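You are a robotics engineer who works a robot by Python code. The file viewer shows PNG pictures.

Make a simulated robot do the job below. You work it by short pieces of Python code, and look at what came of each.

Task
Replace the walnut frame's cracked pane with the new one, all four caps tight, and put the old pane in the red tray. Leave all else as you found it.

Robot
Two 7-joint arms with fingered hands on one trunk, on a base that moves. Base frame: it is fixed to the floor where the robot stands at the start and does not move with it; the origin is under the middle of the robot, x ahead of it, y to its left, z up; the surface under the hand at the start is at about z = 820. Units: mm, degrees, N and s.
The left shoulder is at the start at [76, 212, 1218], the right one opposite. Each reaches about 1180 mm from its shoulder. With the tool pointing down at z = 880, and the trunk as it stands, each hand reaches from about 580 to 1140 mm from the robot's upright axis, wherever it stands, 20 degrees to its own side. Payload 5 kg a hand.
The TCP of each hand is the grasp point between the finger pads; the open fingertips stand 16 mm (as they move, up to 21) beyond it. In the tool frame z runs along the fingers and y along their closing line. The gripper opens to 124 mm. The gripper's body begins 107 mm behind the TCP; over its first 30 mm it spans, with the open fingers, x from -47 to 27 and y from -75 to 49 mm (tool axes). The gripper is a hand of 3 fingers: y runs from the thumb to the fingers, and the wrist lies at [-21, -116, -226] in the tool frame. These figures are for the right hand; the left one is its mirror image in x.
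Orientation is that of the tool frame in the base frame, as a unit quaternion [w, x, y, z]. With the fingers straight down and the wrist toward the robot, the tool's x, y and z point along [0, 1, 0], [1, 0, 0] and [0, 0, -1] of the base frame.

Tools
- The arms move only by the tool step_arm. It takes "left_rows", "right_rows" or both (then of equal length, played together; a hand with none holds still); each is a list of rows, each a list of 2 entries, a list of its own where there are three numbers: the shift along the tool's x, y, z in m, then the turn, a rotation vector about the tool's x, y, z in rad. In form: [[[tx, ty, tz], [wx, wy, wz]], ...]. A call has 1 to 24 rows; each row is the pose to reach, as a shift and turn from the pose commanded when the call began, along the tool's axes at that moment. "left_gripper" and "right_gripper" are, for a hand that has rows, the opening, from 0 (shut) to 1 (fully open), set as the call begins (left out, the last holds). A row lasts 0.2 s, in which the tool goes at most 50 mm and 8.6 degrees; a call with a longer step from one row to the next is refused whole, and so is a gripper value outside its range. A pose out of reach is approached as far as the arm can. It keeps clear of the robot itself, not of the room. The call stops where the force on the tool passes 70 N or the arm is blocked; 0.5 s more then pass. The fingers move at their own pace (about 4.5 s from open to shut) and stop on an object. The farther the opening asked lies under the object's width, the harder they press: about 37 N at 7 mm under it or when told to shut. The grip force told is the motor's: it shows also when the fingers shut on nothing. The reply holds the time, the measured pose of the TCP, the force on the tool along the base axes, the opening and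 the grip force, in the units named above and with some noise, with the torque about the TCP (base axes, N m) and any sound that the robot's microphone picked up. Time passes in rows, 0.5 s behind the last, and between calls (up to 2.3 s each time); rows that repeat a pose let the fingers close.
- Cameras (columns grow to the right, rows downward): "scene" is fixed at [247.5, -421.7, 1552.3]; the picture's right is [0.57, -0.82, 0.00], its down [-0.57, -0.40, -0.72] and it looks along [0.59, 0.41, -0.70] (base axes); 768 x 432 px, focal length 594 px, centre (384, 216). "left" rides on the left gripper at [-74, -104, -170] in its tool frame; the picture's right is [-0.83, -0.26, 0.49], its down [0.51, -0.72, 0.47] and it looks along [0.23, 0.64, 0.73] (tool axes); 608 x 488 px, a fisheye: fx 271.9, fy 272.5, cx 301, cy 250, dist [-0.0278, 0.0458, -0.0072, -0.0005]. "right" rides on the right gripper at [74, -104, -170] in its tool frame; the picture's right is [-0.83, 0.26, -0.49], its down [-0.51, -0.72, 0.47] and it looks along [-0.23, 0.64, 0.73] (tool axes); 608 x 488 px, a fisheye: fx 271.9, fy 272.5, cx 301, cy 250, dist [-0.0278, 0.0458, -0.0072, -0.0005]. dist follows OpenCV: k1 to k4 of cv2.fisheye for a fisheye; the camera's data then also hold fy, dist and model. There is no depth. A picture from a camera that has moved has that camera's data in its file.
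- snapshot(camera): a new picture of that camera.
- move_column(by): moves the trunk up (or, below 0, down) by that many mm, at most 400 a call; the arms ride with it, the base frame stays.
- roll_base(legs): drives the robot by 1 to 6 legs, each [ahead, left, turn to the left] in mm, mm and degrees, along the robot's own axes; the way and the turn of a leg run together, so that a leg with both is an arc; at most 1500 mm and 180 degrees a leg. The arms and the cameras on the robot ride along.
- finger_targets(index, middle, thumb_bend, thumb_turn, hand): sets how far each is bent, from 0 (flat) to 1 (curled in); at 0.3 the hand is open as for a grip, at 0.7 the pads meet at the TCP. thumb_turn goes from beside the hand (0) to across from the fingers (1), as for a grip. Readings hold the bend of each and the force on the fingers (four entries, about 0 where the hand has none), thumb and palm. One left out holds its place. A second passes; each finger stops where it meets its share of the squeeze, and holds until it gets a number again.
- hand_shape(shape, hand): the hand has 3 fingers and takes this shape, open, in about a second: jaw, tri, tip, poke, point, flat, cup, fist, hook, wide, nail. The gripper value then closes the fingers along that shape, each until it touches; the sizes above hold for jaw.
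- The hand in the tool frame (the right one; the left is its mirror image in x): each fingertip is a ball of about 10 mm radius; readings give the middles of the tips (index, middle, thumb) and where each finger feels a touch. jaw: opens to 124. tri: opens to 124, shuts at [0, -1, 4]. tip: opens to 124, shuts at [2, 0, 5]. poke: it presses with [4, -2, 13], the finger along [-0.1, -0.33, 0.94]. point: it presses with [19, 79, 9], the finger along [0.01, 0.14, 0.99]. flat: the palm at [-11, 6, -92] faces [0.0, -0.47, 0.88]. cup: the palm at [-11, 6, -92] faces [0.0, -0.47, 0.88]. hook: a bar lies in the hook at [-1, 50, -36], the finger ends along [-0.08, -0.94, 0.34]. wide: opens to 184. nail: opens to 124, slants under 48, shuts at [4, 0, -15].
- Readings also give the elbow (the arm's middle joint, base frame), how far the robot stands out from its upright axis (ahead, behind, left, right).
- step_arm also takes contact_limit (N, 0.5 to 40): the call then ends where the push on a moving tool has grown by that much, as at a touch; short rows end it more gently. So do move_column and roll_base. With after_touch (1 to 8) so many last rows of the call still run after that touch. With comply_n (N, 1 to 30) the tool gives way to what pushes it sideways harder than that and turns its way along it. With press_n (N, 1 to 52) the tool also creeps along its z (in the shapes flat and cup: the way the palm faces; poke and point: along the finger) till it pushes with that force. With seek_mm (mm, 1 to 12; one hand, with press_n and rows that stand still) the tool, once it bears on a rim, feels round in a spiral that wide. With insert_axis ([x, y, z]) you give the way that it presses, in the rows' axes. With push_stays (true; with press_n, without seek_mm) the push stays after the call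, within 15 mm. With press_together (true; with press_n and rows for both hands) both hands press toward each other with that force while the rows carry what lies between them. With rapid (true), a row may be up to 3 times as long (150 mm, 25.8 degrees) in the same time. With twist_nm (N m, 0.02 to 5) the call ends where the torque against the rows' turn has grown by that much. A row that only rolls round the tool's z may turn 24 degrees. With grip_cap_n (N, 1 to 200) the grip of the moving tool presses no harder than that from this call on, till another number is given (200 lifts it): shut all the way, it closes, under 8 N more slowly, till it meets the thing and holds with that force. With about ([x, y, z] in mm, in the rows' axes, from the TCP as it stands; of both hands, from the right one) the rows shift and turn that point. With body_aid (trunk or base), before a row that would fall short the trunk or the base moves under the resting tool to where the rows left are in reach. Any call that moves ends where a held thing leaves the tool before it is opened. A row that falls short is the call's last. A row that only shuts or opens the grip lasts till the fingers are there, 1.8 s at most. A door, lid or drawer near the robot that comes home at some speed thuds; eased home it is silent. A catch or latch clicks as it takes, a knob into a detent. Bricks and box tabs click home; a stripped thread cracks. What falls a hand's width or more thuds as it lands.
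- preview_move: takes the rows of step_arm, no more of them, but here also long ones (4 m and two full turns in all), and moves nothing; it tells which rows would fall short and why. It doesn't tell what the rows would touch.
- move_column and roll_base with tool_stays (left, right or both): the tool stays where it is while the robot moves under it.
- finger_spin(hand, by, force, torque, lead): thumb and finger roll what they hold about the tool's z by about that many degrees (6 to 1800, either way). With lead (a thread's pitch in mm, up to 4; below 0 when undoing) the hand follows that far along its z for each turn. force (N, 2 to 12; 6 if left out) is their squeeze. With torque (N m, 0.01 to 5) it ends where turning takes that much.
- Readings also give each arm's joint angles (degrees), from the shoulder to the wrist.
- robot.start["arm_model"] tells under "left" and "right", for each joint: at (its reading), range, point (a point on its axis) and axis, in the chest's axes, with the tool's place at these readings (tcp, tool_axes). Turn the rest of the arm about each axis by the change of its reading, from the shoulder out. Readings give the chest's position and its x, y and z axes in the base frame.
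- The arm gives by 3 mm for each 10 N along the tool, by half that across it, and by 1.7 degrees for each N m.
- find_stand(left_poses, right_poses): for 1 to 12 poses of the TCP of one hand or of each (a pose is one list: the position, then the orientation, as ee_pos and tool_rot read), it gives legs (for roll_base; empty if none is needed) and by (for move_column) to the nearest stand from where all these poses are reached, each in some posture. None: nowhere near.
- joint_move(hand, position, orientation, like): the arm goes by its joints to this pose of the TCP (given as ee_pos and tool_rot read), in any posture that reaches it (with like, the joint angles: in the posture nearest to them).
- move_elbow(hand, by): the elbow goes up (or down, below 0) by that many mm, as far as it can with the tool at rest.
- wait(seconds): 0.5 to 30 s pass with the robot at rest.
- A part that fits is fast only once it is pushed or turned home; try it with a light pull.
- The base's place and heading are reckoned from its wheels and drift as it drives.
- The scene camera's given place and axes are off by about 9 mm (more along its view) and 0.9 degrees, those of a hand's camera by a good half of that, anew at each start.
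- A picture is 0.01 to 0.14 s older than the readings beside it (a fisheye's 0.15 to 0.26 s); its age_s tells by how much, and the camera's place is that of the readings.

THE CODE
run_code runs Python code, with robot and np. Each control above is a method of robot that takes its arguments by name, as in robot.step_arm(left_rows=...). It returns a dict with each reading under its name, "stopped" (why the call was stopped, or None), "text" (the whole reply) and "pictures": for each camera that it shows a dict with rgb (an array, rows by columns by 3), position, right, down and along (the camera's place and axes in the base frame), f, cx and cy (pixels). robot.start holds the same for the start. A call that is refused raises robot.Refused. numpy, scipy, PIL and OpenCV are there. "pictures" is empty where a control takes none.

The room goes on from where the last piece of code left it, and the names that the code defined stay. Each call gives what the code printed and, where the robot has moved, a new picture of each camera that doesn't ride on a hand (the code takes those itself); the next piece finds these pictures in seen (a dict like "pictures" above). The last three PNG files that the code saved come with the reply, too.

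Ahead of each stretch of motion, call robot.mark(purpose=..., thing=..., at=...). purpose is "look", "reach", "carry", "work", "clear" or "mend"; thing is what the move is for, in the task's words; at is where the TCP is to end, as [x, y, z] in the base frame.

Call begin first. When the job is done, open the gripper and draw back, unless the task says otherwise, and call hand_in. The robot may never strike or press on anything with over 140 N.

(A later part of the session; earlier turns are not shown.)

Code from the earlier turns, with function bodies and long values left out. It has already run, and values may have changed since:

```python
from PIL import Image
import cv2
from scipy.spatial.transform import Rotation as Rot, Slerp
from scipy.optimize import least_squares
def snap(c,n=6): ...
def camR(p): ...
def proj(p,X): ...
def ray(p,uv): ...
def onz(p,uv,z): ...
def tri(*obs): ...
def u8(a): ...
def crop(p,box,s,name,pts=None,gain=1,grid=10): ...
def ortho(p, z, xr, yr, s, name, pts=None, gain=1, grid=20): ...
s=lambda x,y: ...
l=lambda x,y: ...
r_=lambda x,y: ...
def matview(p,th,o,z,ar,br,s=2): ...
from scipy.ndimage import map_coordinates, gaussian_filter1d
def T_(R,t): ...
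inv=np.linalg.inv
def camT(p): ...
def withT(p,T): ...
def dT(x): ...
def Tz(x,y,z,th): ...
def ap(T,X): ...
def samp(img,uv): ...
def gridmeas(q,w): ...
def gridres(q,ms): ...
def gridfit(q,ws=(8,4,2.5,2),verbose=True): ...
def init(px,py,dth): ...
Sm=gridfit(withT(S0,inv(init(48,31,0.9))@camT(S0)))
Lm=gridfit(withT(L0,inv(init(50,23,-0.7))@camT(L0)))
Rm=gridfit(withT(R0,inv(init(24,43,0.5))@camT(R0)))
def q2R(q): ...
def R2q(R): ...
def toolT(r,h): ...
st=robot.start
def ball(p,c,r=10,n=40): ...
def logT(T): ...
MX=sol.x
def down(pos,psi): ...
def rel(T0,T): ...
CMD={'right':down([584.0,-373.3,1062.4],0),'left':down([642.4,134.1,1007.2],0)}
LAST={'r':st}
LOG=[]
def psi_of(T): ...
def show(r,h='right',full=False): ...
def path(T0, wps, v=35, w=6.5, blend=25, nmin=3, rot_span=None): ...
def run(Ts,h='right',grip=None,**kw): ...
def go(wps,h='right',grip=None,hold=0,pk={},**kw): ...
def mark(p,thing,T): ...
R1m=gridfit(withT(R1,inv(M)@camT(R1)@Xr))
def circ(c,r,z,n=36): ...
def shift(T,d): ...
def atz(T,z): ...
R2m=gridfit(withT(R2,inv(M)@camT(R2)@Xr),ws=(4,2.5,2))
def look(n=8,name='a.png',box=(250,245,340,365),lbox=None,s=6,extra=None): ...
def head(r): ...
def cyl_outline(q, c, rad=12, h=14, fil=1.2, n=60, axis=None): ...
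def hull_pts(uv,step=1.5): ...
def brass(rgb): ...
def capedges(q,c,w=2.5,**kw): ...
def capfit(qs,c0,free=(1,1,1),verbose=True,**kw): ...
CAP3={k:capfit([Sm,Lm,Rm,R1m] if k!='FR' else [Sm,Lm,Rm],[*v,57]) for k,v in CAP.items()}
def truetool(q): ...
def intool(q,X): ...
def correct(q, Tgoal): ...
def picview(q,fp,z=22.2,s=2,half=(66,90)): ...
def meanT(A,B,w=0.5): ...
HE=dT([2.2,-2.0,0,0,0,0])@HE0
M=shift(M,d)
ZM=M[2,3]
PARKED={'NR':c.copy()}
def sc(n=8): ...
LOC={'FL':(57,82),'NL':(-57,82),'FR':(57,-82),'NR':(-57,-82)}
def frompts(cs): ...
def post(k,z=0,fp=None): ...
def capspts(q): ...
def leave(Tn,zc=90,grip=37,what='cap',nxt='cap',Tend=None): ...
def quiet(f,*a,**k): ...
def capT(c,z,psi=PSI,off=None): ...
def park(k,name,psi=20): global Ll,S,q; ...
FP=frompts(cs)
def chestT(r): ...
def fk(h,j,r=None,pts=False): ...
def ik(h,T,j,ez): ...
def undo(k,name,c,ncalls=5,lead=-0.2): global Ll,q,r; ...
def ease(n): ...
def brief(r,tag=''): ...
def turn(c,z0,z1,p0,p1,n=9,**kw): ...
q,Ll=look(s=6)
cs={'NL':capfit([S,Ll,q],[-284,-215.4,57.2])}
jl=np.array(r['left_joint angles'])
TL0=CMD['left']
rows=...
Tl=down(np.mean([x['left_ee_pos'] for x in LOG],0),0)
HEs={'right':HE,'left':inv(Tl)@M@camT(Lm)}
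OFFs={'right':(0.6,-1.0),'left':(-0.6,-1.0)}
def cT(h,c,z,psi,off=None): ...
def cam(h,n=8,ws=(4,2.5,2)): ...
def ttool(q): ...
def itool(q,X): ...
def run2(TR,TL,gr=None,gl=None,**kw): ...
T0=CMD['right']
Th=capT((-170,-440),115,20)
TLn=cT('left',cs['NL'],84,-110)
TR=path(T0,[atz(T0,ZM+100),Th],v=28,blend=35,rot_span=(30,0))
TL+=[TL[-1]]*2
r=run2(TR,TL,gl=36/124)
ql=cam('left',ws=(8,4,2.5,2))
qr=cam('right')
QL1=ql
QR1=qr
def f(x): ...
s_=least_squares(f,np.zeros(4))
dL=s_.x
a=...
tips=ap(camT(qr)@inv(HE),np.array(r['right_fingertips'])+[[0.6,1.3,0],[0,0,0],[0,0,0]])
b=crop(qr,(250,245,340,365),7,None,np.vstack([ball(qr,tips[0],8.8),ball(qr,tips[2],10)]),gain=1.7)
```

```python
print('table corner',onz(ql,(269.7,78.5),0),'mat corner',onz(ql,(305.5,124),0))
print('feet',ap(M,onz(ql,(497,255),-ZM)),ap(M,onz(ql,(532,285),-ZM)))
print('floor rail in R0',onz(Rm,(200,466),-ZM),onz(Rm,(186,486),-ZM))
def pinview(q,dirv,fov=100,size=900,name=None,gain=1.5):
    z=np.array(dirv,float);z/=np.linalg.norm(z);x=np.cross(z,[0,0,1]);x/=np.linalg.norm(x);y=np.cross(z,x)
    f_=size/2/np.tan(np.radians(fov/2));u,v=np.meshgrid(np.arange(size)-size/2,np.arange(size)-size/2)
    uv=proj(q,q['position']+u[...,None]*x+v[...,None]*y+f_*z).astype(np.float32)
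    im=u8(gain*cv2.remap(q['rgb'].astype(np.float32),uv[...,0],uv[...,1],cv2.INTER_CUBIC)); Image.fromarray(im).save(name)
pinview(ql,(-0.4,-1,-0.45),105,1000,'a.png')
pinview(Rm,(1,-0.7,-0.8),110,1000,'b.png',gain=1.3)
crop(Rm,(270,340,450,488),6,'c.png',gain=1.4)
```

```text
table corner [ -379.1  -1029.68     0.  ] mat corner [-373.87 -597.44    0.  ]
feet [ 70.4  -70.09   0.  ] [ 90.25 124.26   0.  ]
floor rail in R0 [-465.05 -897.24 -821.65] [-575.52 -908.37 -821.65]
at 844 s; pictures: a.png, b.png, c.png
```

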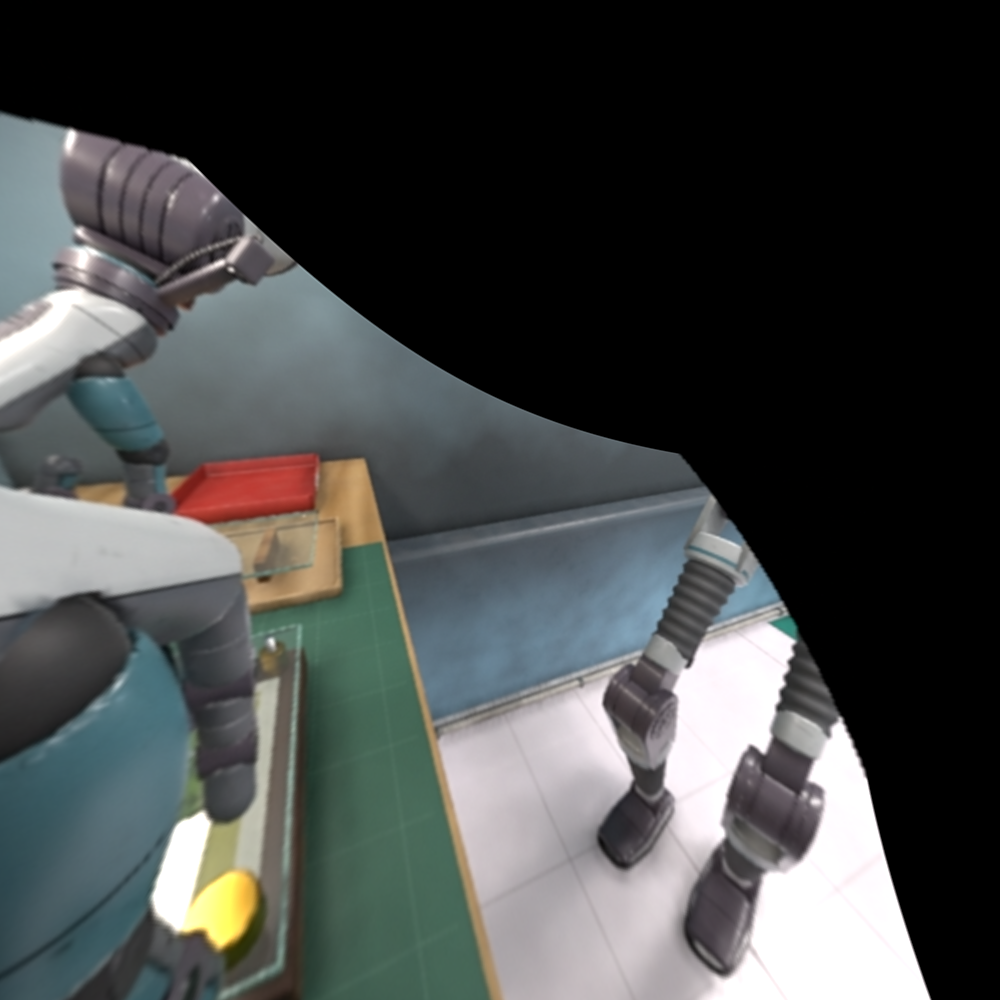

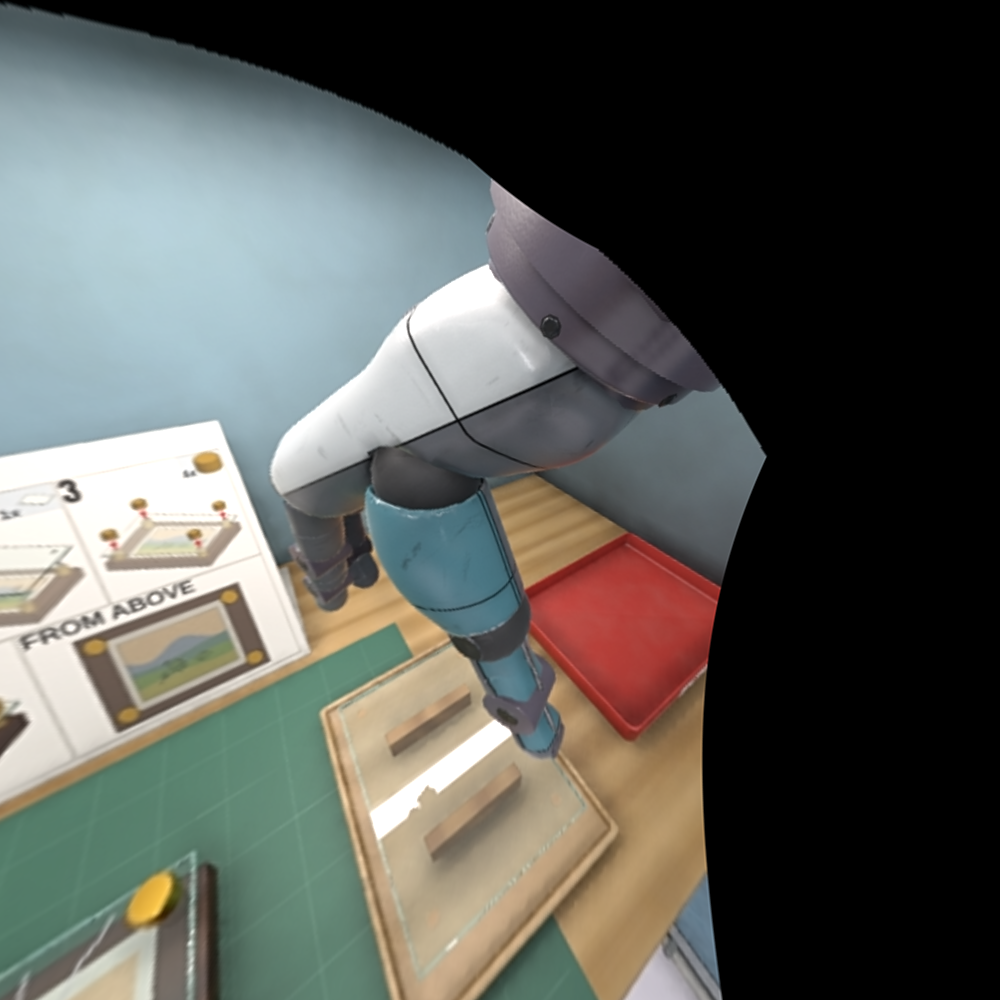

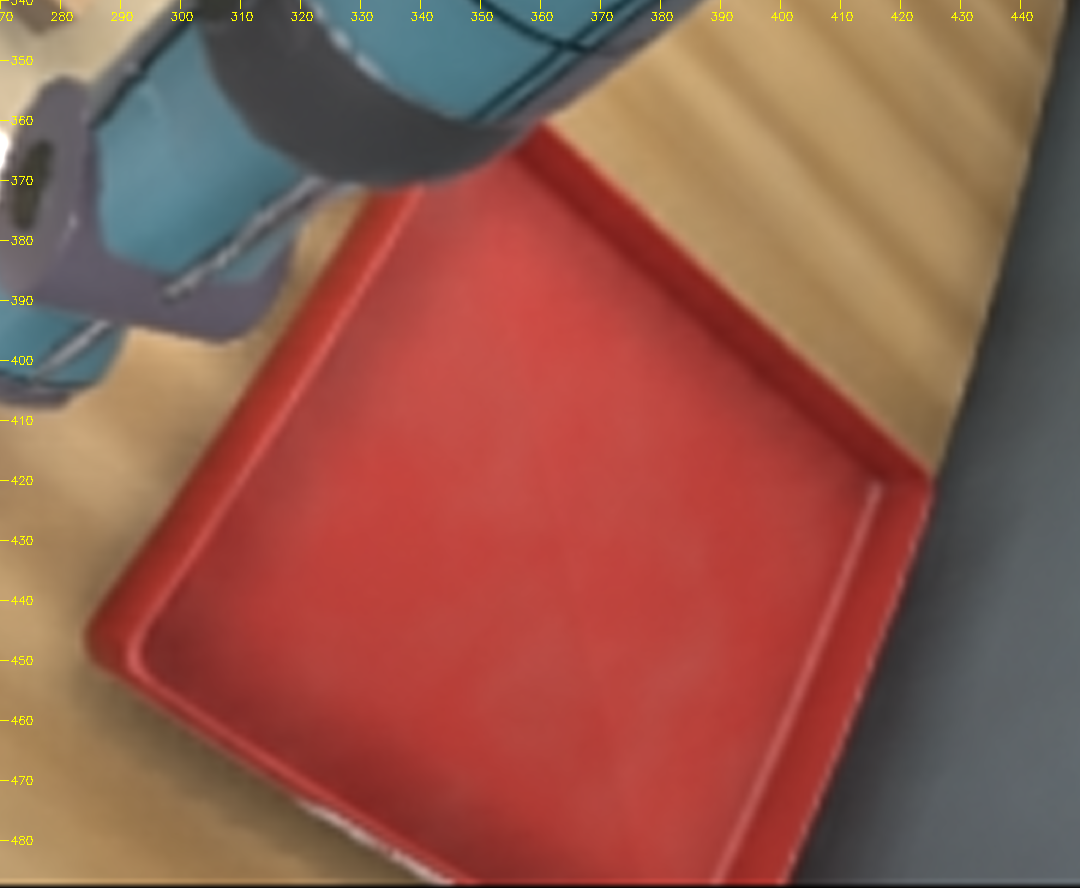

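```python
Ms={'right':M,'left':shift(M,[dL[2],dL[3],0])}
def cT(h,c,z,psi,off=None):
    off=OFFs[h] if off is None else off
    return down(ap(Ms[h],[c[0],c[1],z]),psi)@dT([-off[0],-off[1],0,0,0,0])
def ttool(q): return Ms[q['h']]@camT(q)@inv(HEs[q['h']])
def brief(r,h,tag=''):
    T=toolT(r,h); ex={k:v for k,v in r.items() if k not in st and not any(s in k for s in ('touch','mean force','joints allow','stopped in'))}
    print(tag,'t',r['t'],(r['stopped'] or '')[:110],'pos',ap(inv(Ms[h]),T[:3,3]),'psi %.1f'%psi_of(T),'F',r[h+'_contact_force'],'M',r[h+'_torque'],'w',r[h+'_gripper_width'],'g',r[h+'_grasp_force'],'touch',r.get(h+'_touch'),ex or '')
def turn(h,c,z0,z1,p0,p1,n=9,c0=None,**kw):
    c=np.asarray(c[:2]); c0=c if c0 is None else np.asarray(c0[:2])
    Ts=[CMD[h]]+[cT(h,c0+(c-c0)*u,z0+(z1-z0)*u,p0+(p1-p0)*u) for u in ease(n)]
    return quiet(run,Ts,h,**kw)
def pair(qs,X,name='a.png',half=35,s=6,extra=None,gain=1.5):
    ims=[]
    for q_ in qs:
        u=proj(q_,X).astype(int); ims.append(crop(q_,(u[0]-half,u[1]-half,u[0]+half,u[1]+half),s,None,None if extra is None else proj(q_,extra),gain=gain))
    Image.fromarray(np.hstack(ims)).save(name)
def capx(c): return np.vstack([circ(c,12,c[2],24),circ(c,12,c[2]-14,24)])
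c=cs['NL'].copy(); c[2]=57.2; h='left'
Tg=cT(h,c,59.9,-110)
r=go([atz(Tg,ZM+76),Tg],h,pk=dict(v=6,blend=4),contact_limit=2.5)
CMD[h]=atz(Tg,CMD[h][2,3])
ql=cam(h); print(itool(ql,c)); OBL=[ql]
mark('work','near left cap',cT(h,c,63,5))
z=60.0
r=turn(h,c,z,z+0.2,-110,5,n=10,grip=0,grip_cap_n=8); brief(r,h,'fwd'); z+=0.2
ql=cam(h); qr=cam('right'); S=sc(); c1=capfit([ql,qr,S],c); print(itool(ql,c1),logT(inv(CMD[h])@ttool(ql))); OBL.append(ql); print(r['left_joint angles'])
pair([ql,qr,S],c1,extra=capx(c1))
```

```text
t 846.4 stop: None | pos [642.8, -21.1, 883.3] psi -109.70 tilt [0.13 0.09] F [0.4, 0.5, -0.4] M [0.01, 0.04, 0.01] w 33.7 g 0.0
   tips [[-0.9, 27.3, 5.0], [13.0, -4.2, -57.6], [-0.1, -29.1, 4.2]] ff [0.0, 0.0, 0.0, 0.0, 0.1, 0.0] bend [0.58, 0.93, 0.59, 1.0]
    {"left joints allow a turn about the tool's z of": [140.0, -190.0]}
[-1.06 -1.19  4.97]
fwd t 849.9  pos [-285.87 -213.67   61.35] psi 5.2 F [0.0, 0.0, 1.6] M [-0.02, 0.02, 0.0] w 17.1 g 7.7 touch [[-1.3, 11.8, 4.5], None, [-1.0, -13.6, 4.8]] 
cap [-283.67 -216.07   57.78] [45, 50, 27] 0.21
[-1.36 -0.97  4.5 ] [ 0.14  0.01 -2.06  0.03 -0.75  1.14]
[70.6, 21.4, -52.4, 121.7, 15.9, -108.8, 62.6]
at 850 s; pictures: scene, a.png
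```

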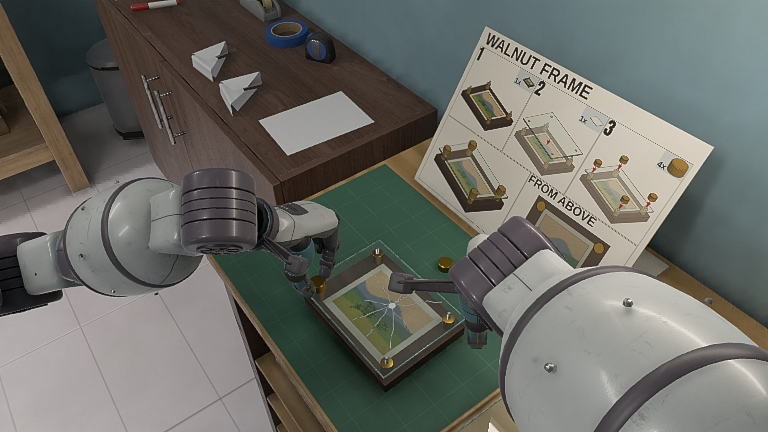

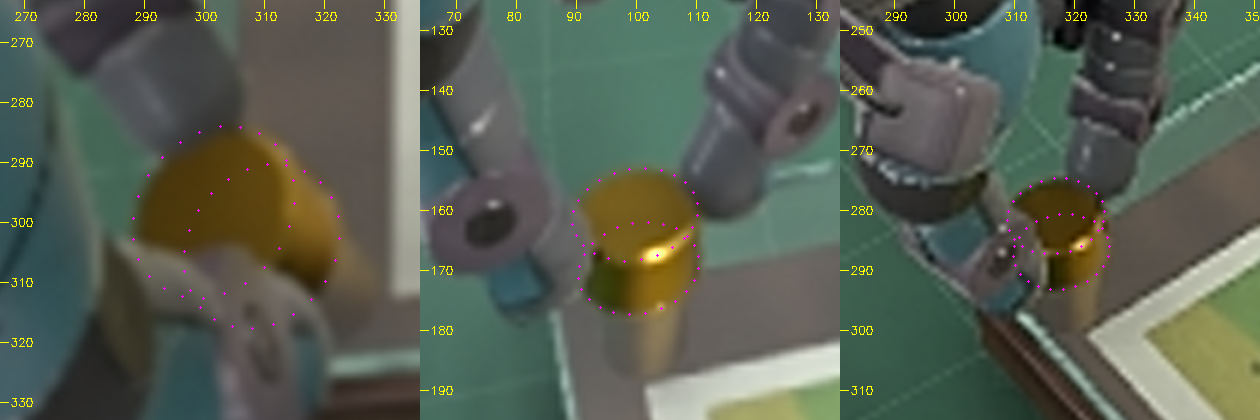

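```python
Ms['left']=shift(Ms['left'],[0,0,-1.6]); tot=115
def strokes_undo(n):
    global r,c,z,tot,ql,qr,S
    for i in range(n):
        r=turn(h,c,z,z,5,-110,n=8,grip=33/124)
        if r['stopped']: brief(r,h,'back'); return False
        r=turn(h,c,z,z+0.3,-110,5,n=10,grip=0); z+=0.3; tot+=115; brief(r,h,'fwd %d'%tot)
        ql=cam(h,4); qr=cam('right',4); S=sc(4); c1=quiet(capfit,[ql,qr,S],[c[0],c[1],57.2+tot/360]); e=itool(ql,c1); print('    cap',c1,'in tool',e)
        if r['stopped'] or r['left_gripper_width']<15 or abs(e[0]+0.6)>3.5 or e[2]>4.5: return False
        c[:2]=0.5*c[:2]+0.5*c1[:2]; c[2]=c1[2]
    return True
ok=strokes_undo(6); pair([ql,qr,S],c,extra=capx(c))
```

```text
fwd 230 t 856.5  pos [-284.24 -214.69   61.45] psi 4.9 F [0.5, -0.7, 5.0] M [-0.04, -0.07, 0.01] w 16.8 g 7.5 touch [[-2.3, 14.4, 8.1], None, [-1.0, -13.8, 4.2]] 
    cap [-283.36 -215.2    57.41] in tool [-1.   -5.27  2.55]
fwd 345 t 863.7  pos [-283.47 -213.89   60.55] psi 5.3 F [0.1, -0.1, 0.4] M [-0.01, 0.02, -0.03] w 18.8 g 7.4 touch [[-2.0, 11.5, 5.3], None, [-1.2, -13.5, 3.4]] 
    cap [-283.48 -216.     58.56] in tool [-1.05 -0.99  1.88]
fwd 460 t 870.2  pos [-284.77 -215.61   61.15] psi 4.9 F [1.1, -0.8, -0.3] M [-0.02, -0.04, -0.03] w 19.2 g 7.8 touch [[-1.3, 11.6, 5.1], None, [-0.6, -12.1, 2.9]] 
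    cap [-283.43 -215.91   58.87] in tool [-0.65 -1.03  2.09]
fwd 575 t 876.8  pos [-282.67 -214.03   60.85] psi 4.8 F [-1.0, 0.0, -0.1] M [0.0, 0.02, 0.0] w 21.1 g 8.1 touch [[-2.8, 10.7, 4.5], None, [-0.5, -13.1, 2.9]] 
    cap [-283.   -215.47   58.96] in tool [-0.83 -0.83  1.2 ]
fwd 690 t 883.6  pos [-282.86 -214.41   61.65] psi 4.9 F [-1.0, -0.5, -0.3] M [-0.01, 0.05, -0.01] w 19.7 g 8.0 touch [[-2.4, 10.8, 5.1], None, [-0.9, -12.7, 2.5]] 
    cap [-283.28 -215.8    59.51] in tool [-0.61 -1.15  1.48]
fwd 805 t 890.2  pos [-281.71 -212.84   60.75] psi 5.0 F [-1.0, 0.5, 0.1] M [0.0, 0.02, -0.01] w 19.1 g 8.1 touch [[-1.1, 11.8, 6.1], None, [0.6, -13.1, 4.0]] 
    cap [-283.02 -215.62   59.59] in tool [-0.86 -0.77  1.35]
at 890 s; pictures: scene, a.png
```

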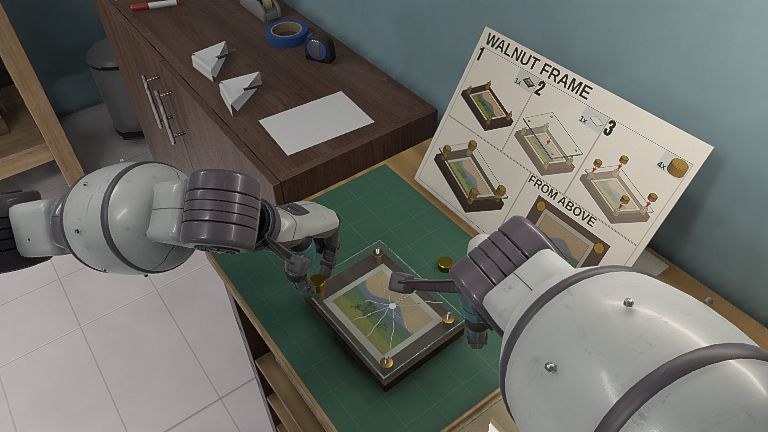

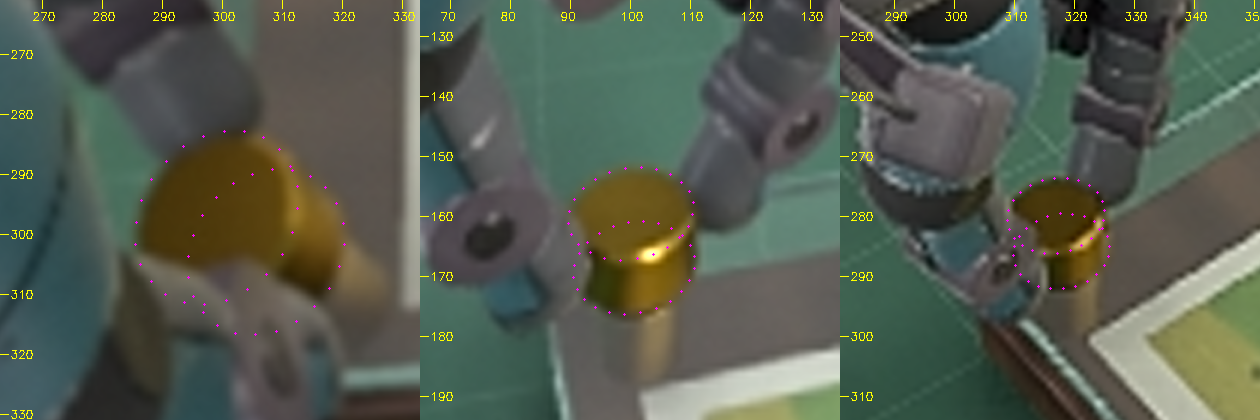

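```python
ok=strokes_undo(7)
if ok:
    T0=CMD[h]; r=run([shift(T0,[0,0,d]) for d in (1,2,3,4,5.5,7)],h,contact_limit=2.0)
ql=cam(h); qr=cam('right'); S=sc(); c1=capfit([ql,qr,S],ap(camT(ql)@inv(HEs[h]),[*OFFs[h],1.5])); print(itool(ql,c1))
pair([ql,qr,S],c1,extra=capx(c1))
```

```text
fwd 920 t 896.8  pos [-282.36 -213.71   62.95] psi 5.3 F [-0.8, 0.5, 0.9] M [0.0, 0.0, -0.03] w 18.0 g 8.0 touch [[-2.2, 12.7, 5.1], None, [-1.6, -13.3, 3.9]] 
    cap [-282.71 -215.22   59.78] in tool [-0.8  -0.53  1.73]
fwd 1035 t 903.2  pos [-282.41 -214.47   62.75] psi 4.9 F [-1.1, -0.2, 0.3] M [-0.01, -0.03, 0.01] w 19.0 g 7.5 touch [[-1.7, 11.4, 4.9], None, [-0.5, -14.5, 2.3]] 
    cap [-282.36 -215.08   60.27] in tool [ 0.94 -5.6   3.96]
fwd 1150 t 909.8  pos [-280.77 -214.32   63.35] psi 5.1 F [-1.6, 2.7, -1.3] M [0.0, 0.02, -0.05] w 20.0 g 8.4 touch [[-1.0, 10.7, 5.0], None, [0.4, -13.6, 3.3]] 
    cap [-282.17 -214.74   60.27] in tool [-0.62 -1.28  1.29]
fwd 1265 t 916.5  pos [-282.32 -212.63   63.45] psi 5.1 F [-1.2, 0.0, -0.2] M [-0.02, 0.0, -0.01] w 19.0 g 8.3 touch [[-1.7, 11.4, 4.8], None, [-0.9, -14.4, 3.5]] 
    cap [-282.38 -215.03   60.92] in tool [-1.07 -1.73  2.07]
fwd 1380 t 923.6  pos [-282.29 -212.41   62.55] psi 4.8 F [0.3, 0.0, 0.4] M [0.04, 0.03, -0.01] w 19.1 g 8.0 touch [[-1.2, 11.8, 4.7], None, [-1.4, -11.8, 3.4]] 
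    cap [-280.75 -213.87   61.37] in tool [-0.64  0.1   1.28]
fwd 1495 t 930.9  pos [-280.7  -212.7    64.55] psi 5.1 F [-0.3, 3.5, 1.0] M [0.01, -0.02, 0.03] w 18.7 g 7.9 touch [[-1.9, 10.6, 5.0], None, [-1.4, -13.0, 4.4]] 
    cap [-280.74 -214.41   62.39] in tool [-1.07 -1.26  1.05]
fwd 1610 t 937.5  pos [-280.41 -213.23   64.75] psi 4.8 F [0.8, 2.3, 0.7] M [0.01, 0.0, -0.01] w 18.5 g 8.3 touch [[-2.1, 10.7, 6.4], None, [0.2, -13.8, 3.3]] 
    cap [-280.76 -214.18   62.44] in tool [-1.04 -1.69  1.9 ]
t 939.2 stop: stopped in row 6 (left hand): the force on the tool changed by as much as was asked; the commanded pose now lies on the row's line, as far along as the tool got | pos [648.1, -16.6, 888.2] psi 4.62 tilt [0.16 0.01] F [0.3, -0.3, 2.0] M [-0.03, -0.03, 0.01] w 18.7 g 7.8
   tips [[-1.8, 18.0, 6.2], [11.6, -2.8, -71.4], [-1.2, -22.2, 3.4]] ff [7.2, 0.1, 0.0, 0.1, 6.9, 0.0] bend [0.63, 1.0, 0.62, 1.0]
    {'left_touch': [[-1.7, 10.1, 5.8], None, [-1.0, -13.4, 3.3]], "left joints allow a turn about the tool's z of": [250.0, -80.0], 'stopped in row 6 (left hand)': "the force on the tool changed by as much as was asked; the commanded pose now lies on the row's line, as far along as the tool got"}
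cap [-280.72 -216.62   65.65] [48, 49, 31] 0.28
[-2.39 -1.59  1.75]
at 939 s; pictures: scene, a.png
```

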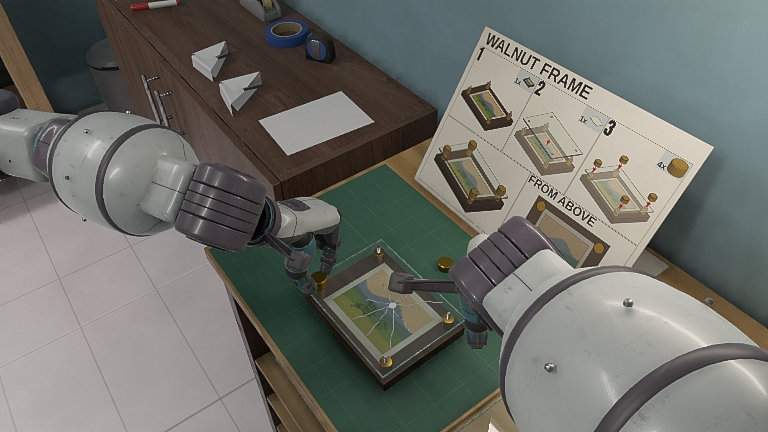

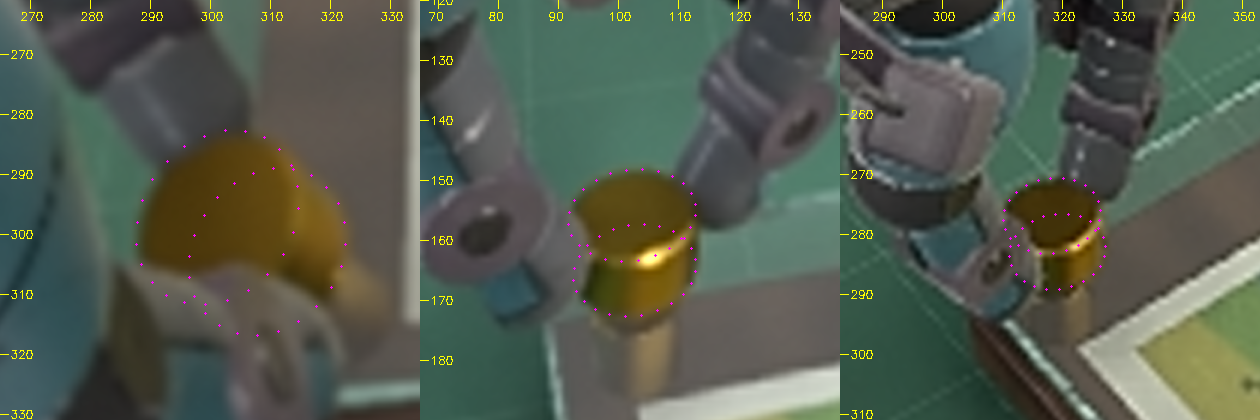

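```python
def rectsegs(ha,hb,step=10,margin=6):
    o=[]
    for s_ in (1,-1):
        for t in np.arange(-hb+margin+step/2,hb-margin,step): o.append((np.array([s_*ha,t,0.]),np.array([s_,0,0.]),np.array([0,1.,0])))
        for t in np.arange(-ha+margin+step/2,ha-margin,step): o.append((np.array([t,s_*hb,0.]),np.array([0,s_,0.]),np.array([1.,0,0])))
    return o
def profile(q,T,c,n,t,w,L=5):
    d=np.arange(-w,w+0.01,0.2); tt=np.arange(-L,L+0.01,0.5)
    uv=proj(q,ap(T,c+d[:,None,None]*n+tt[None,:,None]*t))
    return d,np.stack([samp(q['rgb'][...,k],uv).mean(1) for k in range(3)],-1)
def lineres(q,T,ms):
    if not ms: return np.zeros(0)
    uv=np.array([m[0] for m in ms]);C=np.array([m[1] for m in ms]);E=np.array([m[2] for m in ms])
    a=proj(q,ap(T,C));b=proj(q,ap(T,C+E));t=b-a;t/=np.linalg.norm(t,axis=1)[:,None];d=uv-a
    return d[:,0]*t[:,1]-d[:,1]*t[:,0]
PP=[58.7,70.7,22.0]
def whitemeas(q,T,w):
    ms=[]
    for c,n,t in rectsegs(PP[0],PP[1]):
        d,pr=profile(q,T,c,n,t,w+2.5); g=pr.mean(1); gr=-np.gradient(gaussian_filter1d(g,2,mode='nearest')); i=12+np.argmax(gr[12:-12])
        hi,lo=g[i-12],g[i+12]
        if hi<1.35*lo or hi-lo<20 or pr[i-12,2]<0.75*pr[i-12,0] or pr[i+12,2]<0.65*pr[i+12,0] or hi>245: continue
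        ww=np.clip(gr[i-12:i+13],0,None); ms.append((proj(q,ap(T,c+n*np.sum(ww*d[i-12:i+13])/ww.sum())),c,t,n))
    return ms
def framefit(qs,fp,verbose=True):
    fp=np.array(fp,float)
    for w in (5,2,1.5):
        mss=[whitemeas(q,Tz(fp[0],fp[1],PP[2],fp[2]),w) for q in qs]
        s_=least_squares(lambda x:np.concatenate([lineres(q,Tz(x[0],x[1],PP[2],x[2]),ms) for q,ms in zip(qs,mss)]+[(x-fp)*0.01]),fp,loss='cauchy',f_scale=0.3); fp=s_.x
    if verbose: print('frame',fp,[len(m) for m in mss],round(np.median(abs(s_.fun)),2))
    return fp
qs=[Sm,Lm,Rm,R1m,R2m]; F0=frompts(CAP3); mss=[whitemeas(q_,Tz(F0[0],F0[1],22,F0[2]),3) for q_ in qs]
def f(x): return np.concatenate([lineres(q_,Tz(x[0],x[1],x[5],x[2]),[(m[0],m[1]+m[3]*[x[3],x[4],0],m[2]) for m in ms]) for q_,ms in zip(qs,mss)])
s_=least_squares(f,[*F0,0,0,22],loss='cauchy',f_scale=0.3); print(s_.x,np.median(abs(s_.fun))); PP=[PP[0]+s_.x[3],PP[1]+s_.x[4],s_.x[5]]
FP=framefit([qr,S,ql],FP)
for q_ in (qr,S,ql): framefit([q_],FP)
def panemeas(q,T,w):
    ms=[]
    for c,n,t in rectsegs(75,100,step=12):
        d,pr=profile(q,T,c,n,t,w+4,L=6); pr=gaussian_filter1d(pr,2,axis=0,mode='nearest'); k=18
        ft=pr[:,1]+pr[:,2]-1.3*pr[:,0]
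        hh=np.minimum(ft[k:-k]-ft[:-2*k],ft[k:-k]-ft[2*k:]); h2=ft[k:-k]-0.5*(ft[:-2*k]+ft[2*k:]); i=np.argmax(hh)
        if hh[i]<4 or i==0 or i==len(hh)-1: continue
        ww=np.clip(hh-0.5*hh[i],0,None)*(abs(np.arange(len(hh))-i)<10)
        ms.append((proj(q,ap(T,c+n*np.sum(ww*d[k:-k])/ww.sum())),c,t,n))
    return ms
def panefit(qs,T,free=(1,1,0,0,0,1),ws=(5,2.5,1.8),verbose=True):
    free=np.array(free)
    for w in ws:
        mss=[panemeas(q,T,w) for q in qs]
        s_=least_squares(lambda x:np.concatenate([lineres(q,T@dT(x*free),ms) for q,ms in zip(qs,mss)]+[x*0.02]),np.zeros(6),loss='cauchy',f_scale=0.4 if w<4 else 1); T=T@dT(s_.x*free)
    if verbose: print('pane',T[:3,3],Rot.from_matrix(T[:3,:3]).as_euler('xyz',degrees=True),[len(m) for m in mss],round(np.median(abs(s_.fun)),2))
    return T
def paneX(T,holes=True):
    o=[c for c,n,t in rectsegs(75,100,step=8,margin=0)]
    if holes:
        for v in LOC.values(): o+=list(circ(v,4.3,0,10))
    return ap(T,o)
TP=panefit([qr,S,ql],Tz(FP[0],FP[1],41.8,FP[2]),free=(1,1,1,1,1,1))
for q_ in (qr,S,ql): panefit([q_],TP)
panefit([Sm,Lm,Rm,R1m],Tz(F0[0],F0[1],41.8,F0[2]),free=(1,1,1,1,1,1))
TN=panefit([Rm,R1m,qr,QR1,QL1],Tz(-197,-583,33,90),free=(1,1,1,0,0,1))
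crop(qr,(70,130,290,350),5,'a.png',proj(qr,paneX(TP)),gain=1.3)
crop(qr,(150,350,420,488),5,'b.png',proj(qr,paneX(TN)),gain=1.3)
```

```text
frame [-223.49 -292.83    0.  ] res [ 0.12  0.09 -0.08 -0.18 -0.02 -0.03 -0.02  0.12]
[-223.5  -292.93    0.03    0.51    0.47   22.01] 0.04944142841305316
frame [-222.04 -293.85    1.49] [46, 43, 47] 0.05
frame [-221.92 -293.79    1.47] [46] 0.06
frame [-222.07 -293.84    1.45] [43] 0.02
frame [-222.08 -293.91    1.53] [47] 0.06
pane [-222.55 -294.54   42.87] [-0.35  0.21  1.07] [46, 47, 46] 0.13
pane [-222.37 -294.4    42.87] [-0.35  0.21  1.14] [46] 0.12
pane [-222.74 -294.47   42.87] [-0.35  0.21  1.1 ] [47] 0.09
pane [-222.56 -294.65   42.87] [-0.35  0.21  1.01] [46] 0.09
pane [-223.38 -292.73   43.24] [-0.22  0.14 -0.05] [42, 39, 43, 27] 0.13
pane [-197.08 -584.4    32.84] [ 0.    0.   89.78] [31, 27, 31, 33, 10] 0.27
at 939 s; pictures: a.png, b.png
```

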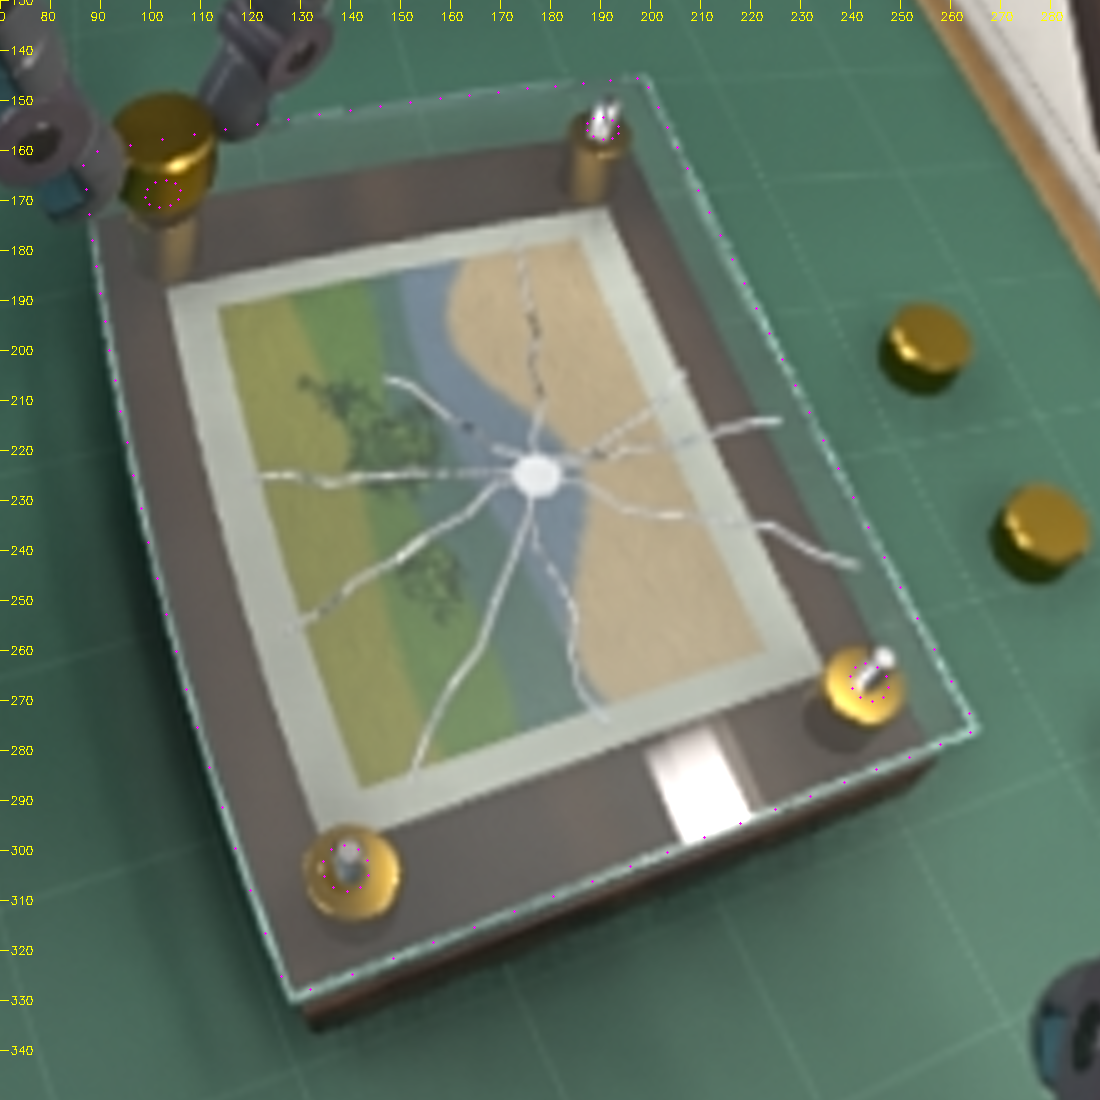

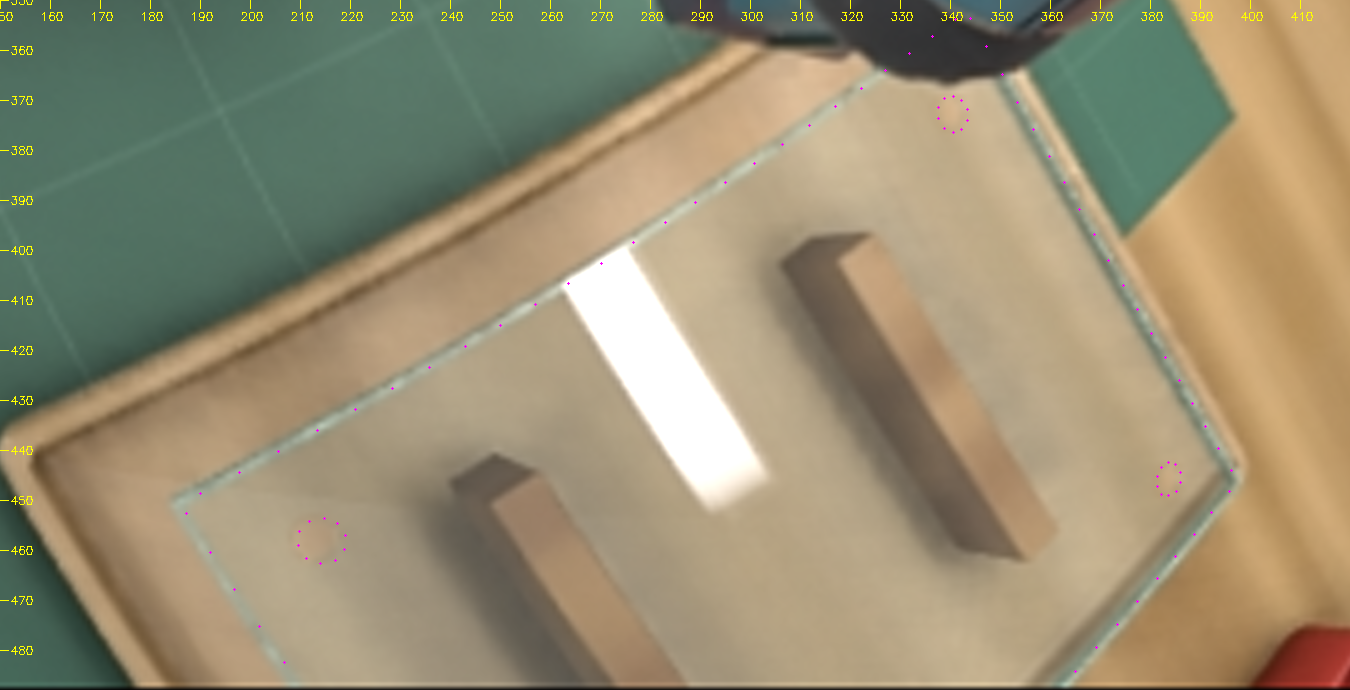

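```python
PSM=MX[3]
TLv=cT('left',(-240,-95),85,-70)
mark('carry','near left cap',TLv)
T0=CMD['left']; r=go([atz(T0,ZM+88),TLv],'left',pk=dict(v=22,blend=12,rot_span=(12,0)))
Tp=cT('right',TP[:2,3],80,PSM+1.1,off=(-2,0))
mark('reach','cracked pane',atz(Tp,ZM+41))
r=robot.hand_shape(shape='wide',hand='right'); show(r)
r=go([atz(Tp,ZM+112),Tp],grip=168/184,hold=2,pk=dict(v=28,blend=25,rot_span=(0,25)))
ql=cam('left'); qr=cam('right'); S=sc()
print(logT(inv(Tp)@ttool(qr)),r['right_joint angles'],r['right_elbow'])
crop(ql,(0,0,608,488),2,'a.png',grid=50,gain=1.3)
crop(qr,(0,0,608,488),2,'b.png',grid=50,gain=1.2)
```

```text
t 943.4 stop: None | pos [728.1, 80.0, 906.2] psi -69.72 tilt [0.23 0.04] F [-0.3, 0.1, -0.4] M [-0.03, 0.0, -0.02] w 18.7 g 7.7
   tips [[-1.8, 18.0, 6.2], [11.6, -2.8, -71.4], [0.1, -22.1, 2.9]] ff [6.7, 0.1, 0.0, 0.1, 6.8, 0.0] bend [0.63, 1.0, 0.62, 1.0]
    {'left_touch': [[-2.1, 11.1, 4.9], None, [-1.1, -14.5, 3.7]], "left joints allow a turn about the tool's z of": [160.0, -170.0]}
t 944.3 stop: None | pos [677.0, -266.5, 937.4] psi 20.04 tilt [0.17 0.44] F [0.6, 0.8, 1.2] M [0.01, 0.0, 0.01] w 176.9 g 0.0
   tips [[6.7, 97.9, -16.3], [-15.8, 97.8, -16.8], [-2.2, -100.5, -16.4]] ff [0.0, 0.0, 0.1, 0.1, 0.1, 0.0] bend [0.17, 0.18, 0.0, 1.0]
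    {'left_touch': [[-1.7, 11.2, 4.5], None, [-0.7, -13.9, 3.2]]}
t 947.3 stop: None | pos [674.8, -111.0, 901.3] psi -18.49 tilt [0.24 0.45] F [0.2, 0.0, -1.0] M [0.02, -0.01, 0.01] w 169.1 g 0.0
   tips [[8.8, 93.2, -12.1], [-16.0, 92.7, -9.4], [0.1, -94.4, -12.3]] ff [0.1, 0.0, 0.0, 0.1, 0.1, 0.0] bend [0.2, 0.2, 0.0, 1.0]
    {'left_mean force': [0.05, -0.07, -0.16], 'left_touch': [[-2.5, 10.3, 5.3], None, [-1.3, -13.9, 2.3]], 'right_mean force': [-0.04, 0.35, 0.02], "right joints allow a turn about the tool's z of": [40.0, -70.0]}
[-0.15 -3.   -1.06 -0.04  0.46  0.19] [-45.4, 141.2, 59.1, 123.1, 51.4, -76.2, 112.5] [457.6, -488.3, 1307.4]
at 947 s; pictures: scene, a.png, b.png
```

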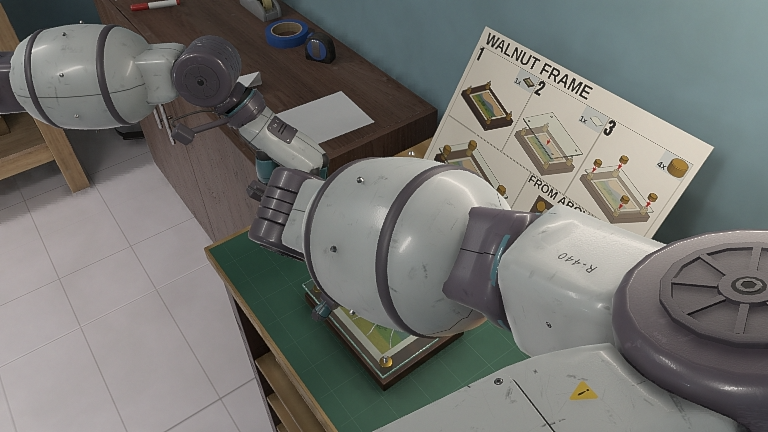

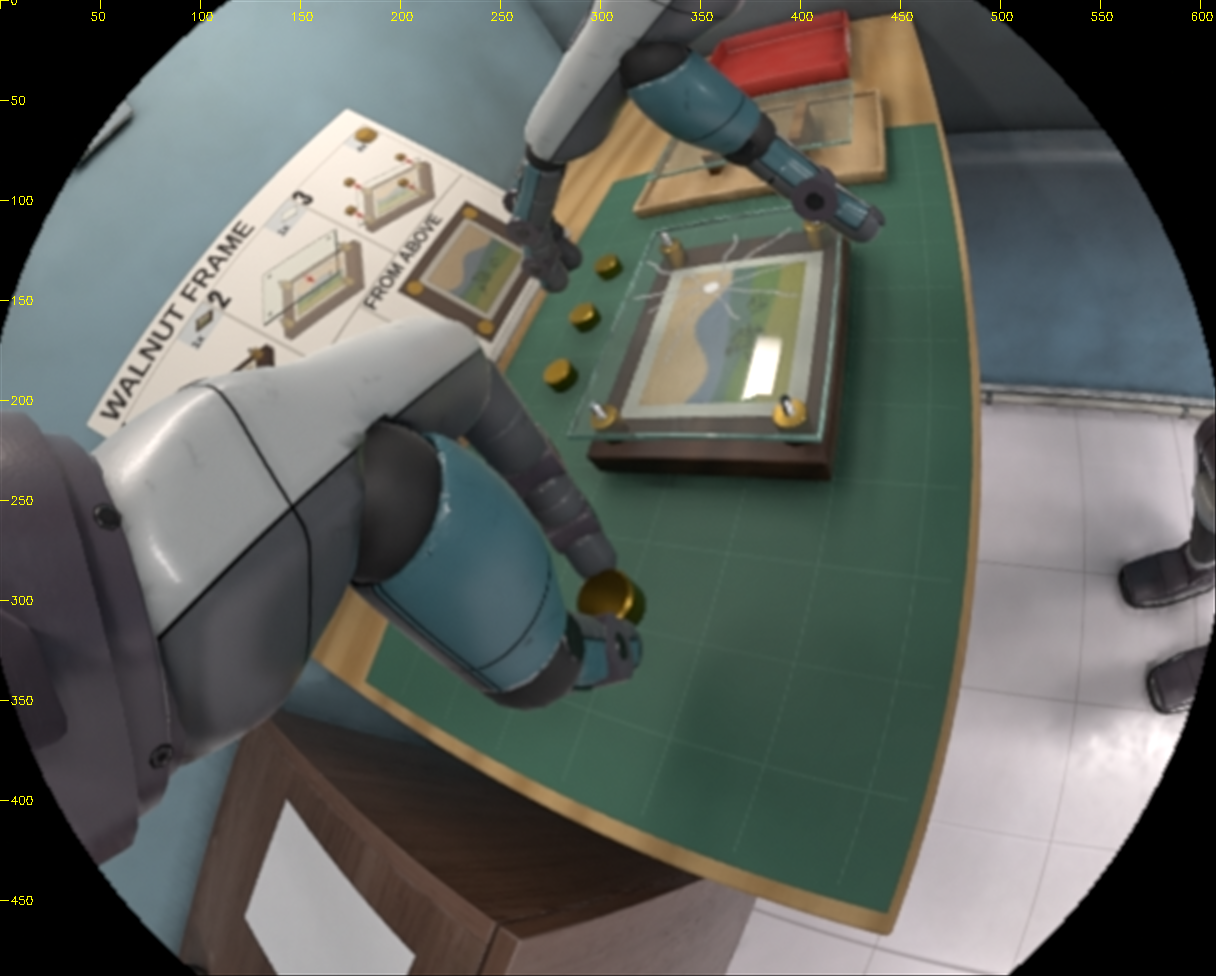

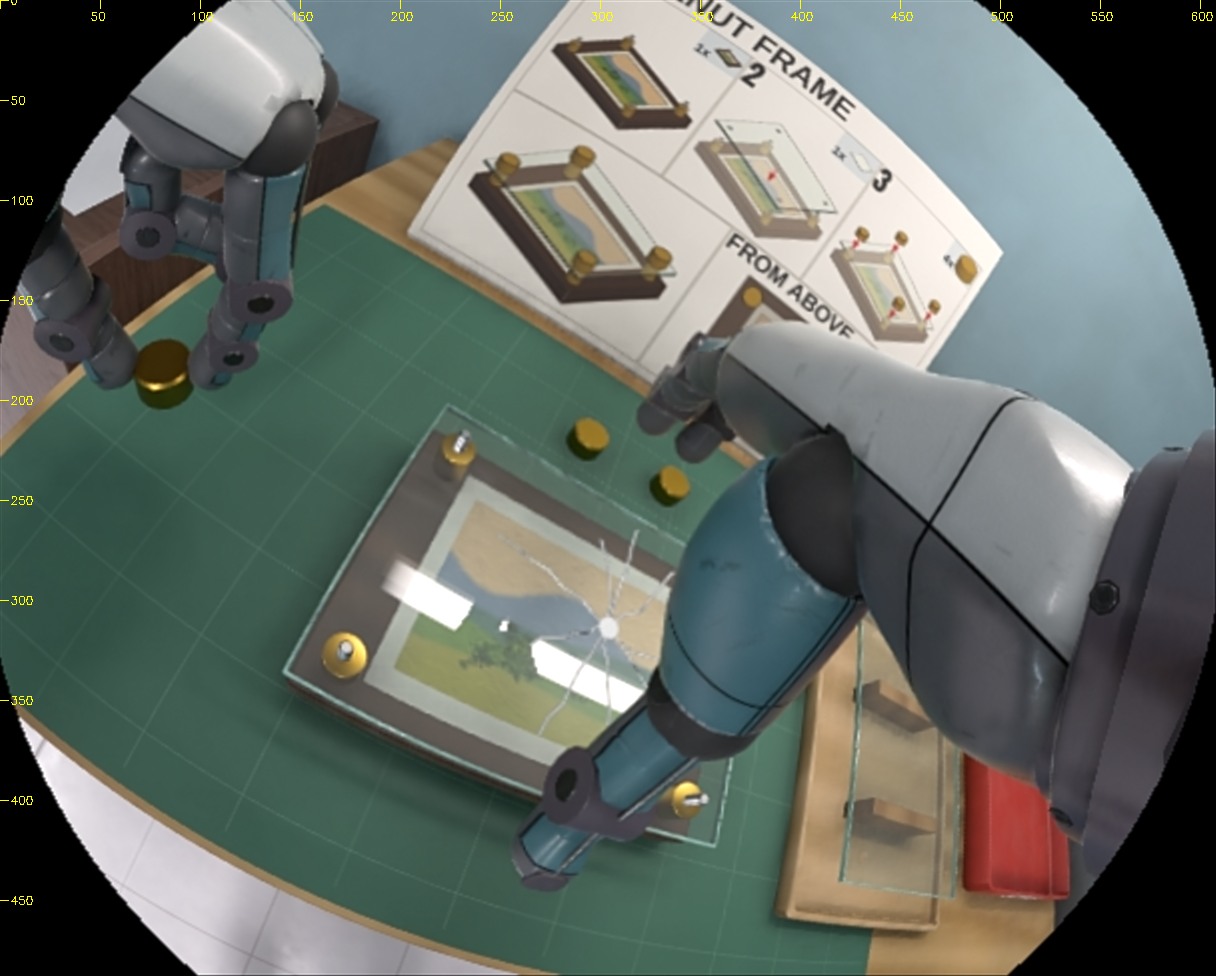

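```python
QL2=ql;QR2=qr
def sideview(q,Ttool,x=0,yr=(-125,125),zr=(-110,45),s=5,name='a.png',pts=None,gain=1.8):
    ys=yr[1]-np.arange(int((yr[1]-yr[0])*s))/s; zs=zr[0]+np.arange(int((zr[1]-zr[0])*s))/s
    Y,Z=np.meshgrid(ys,zs); uv=proj(q,ap(Ttool,np.stack([x+0*Y,Y,Z],-1))).astype(np.float32)
    im=u8(gain*cv2.remap(q['rgb'].astype(np.float32),uv[...,0],uv[...,1],cv2.INTER_CUBIC)).copy()
    for y in range(int(np.ceil(yr[0]/20)*20),yr[1],20): cv2.putText(im,str(y),(int((yr[1]-y)*s)-10,20),0,0.4,(255,255,0),1); cv2.line(im,(int((yr[1]-y)*s),0),(int((yr[1]-y)*s),8),(255,255,0))
    for z_ in range(int(np.ceil(zr[0]/20)*20),zr[1],20): cv2.putText(im,str(z_),(10,int((z_-zr[0])*s)+4),0,0.4,(255,255,0),1)
    for p_ in (pts or []): cv2.circle(im,(int((yr[1]-p_[1])*s),int((p_[2]-zr[0])*s)),10*s,(255,0,255),1)
    Image.fromarray(im).save(name)
Tt=camT(qr)@inv(HE)
sideview(ql,Tt,0,pts=r['right_fingertips'])
crop(ql,(240,0,460,160),6,'b.png',gain=1.8)
```

```text
at 947 s; pictures: a.png, b.png
```

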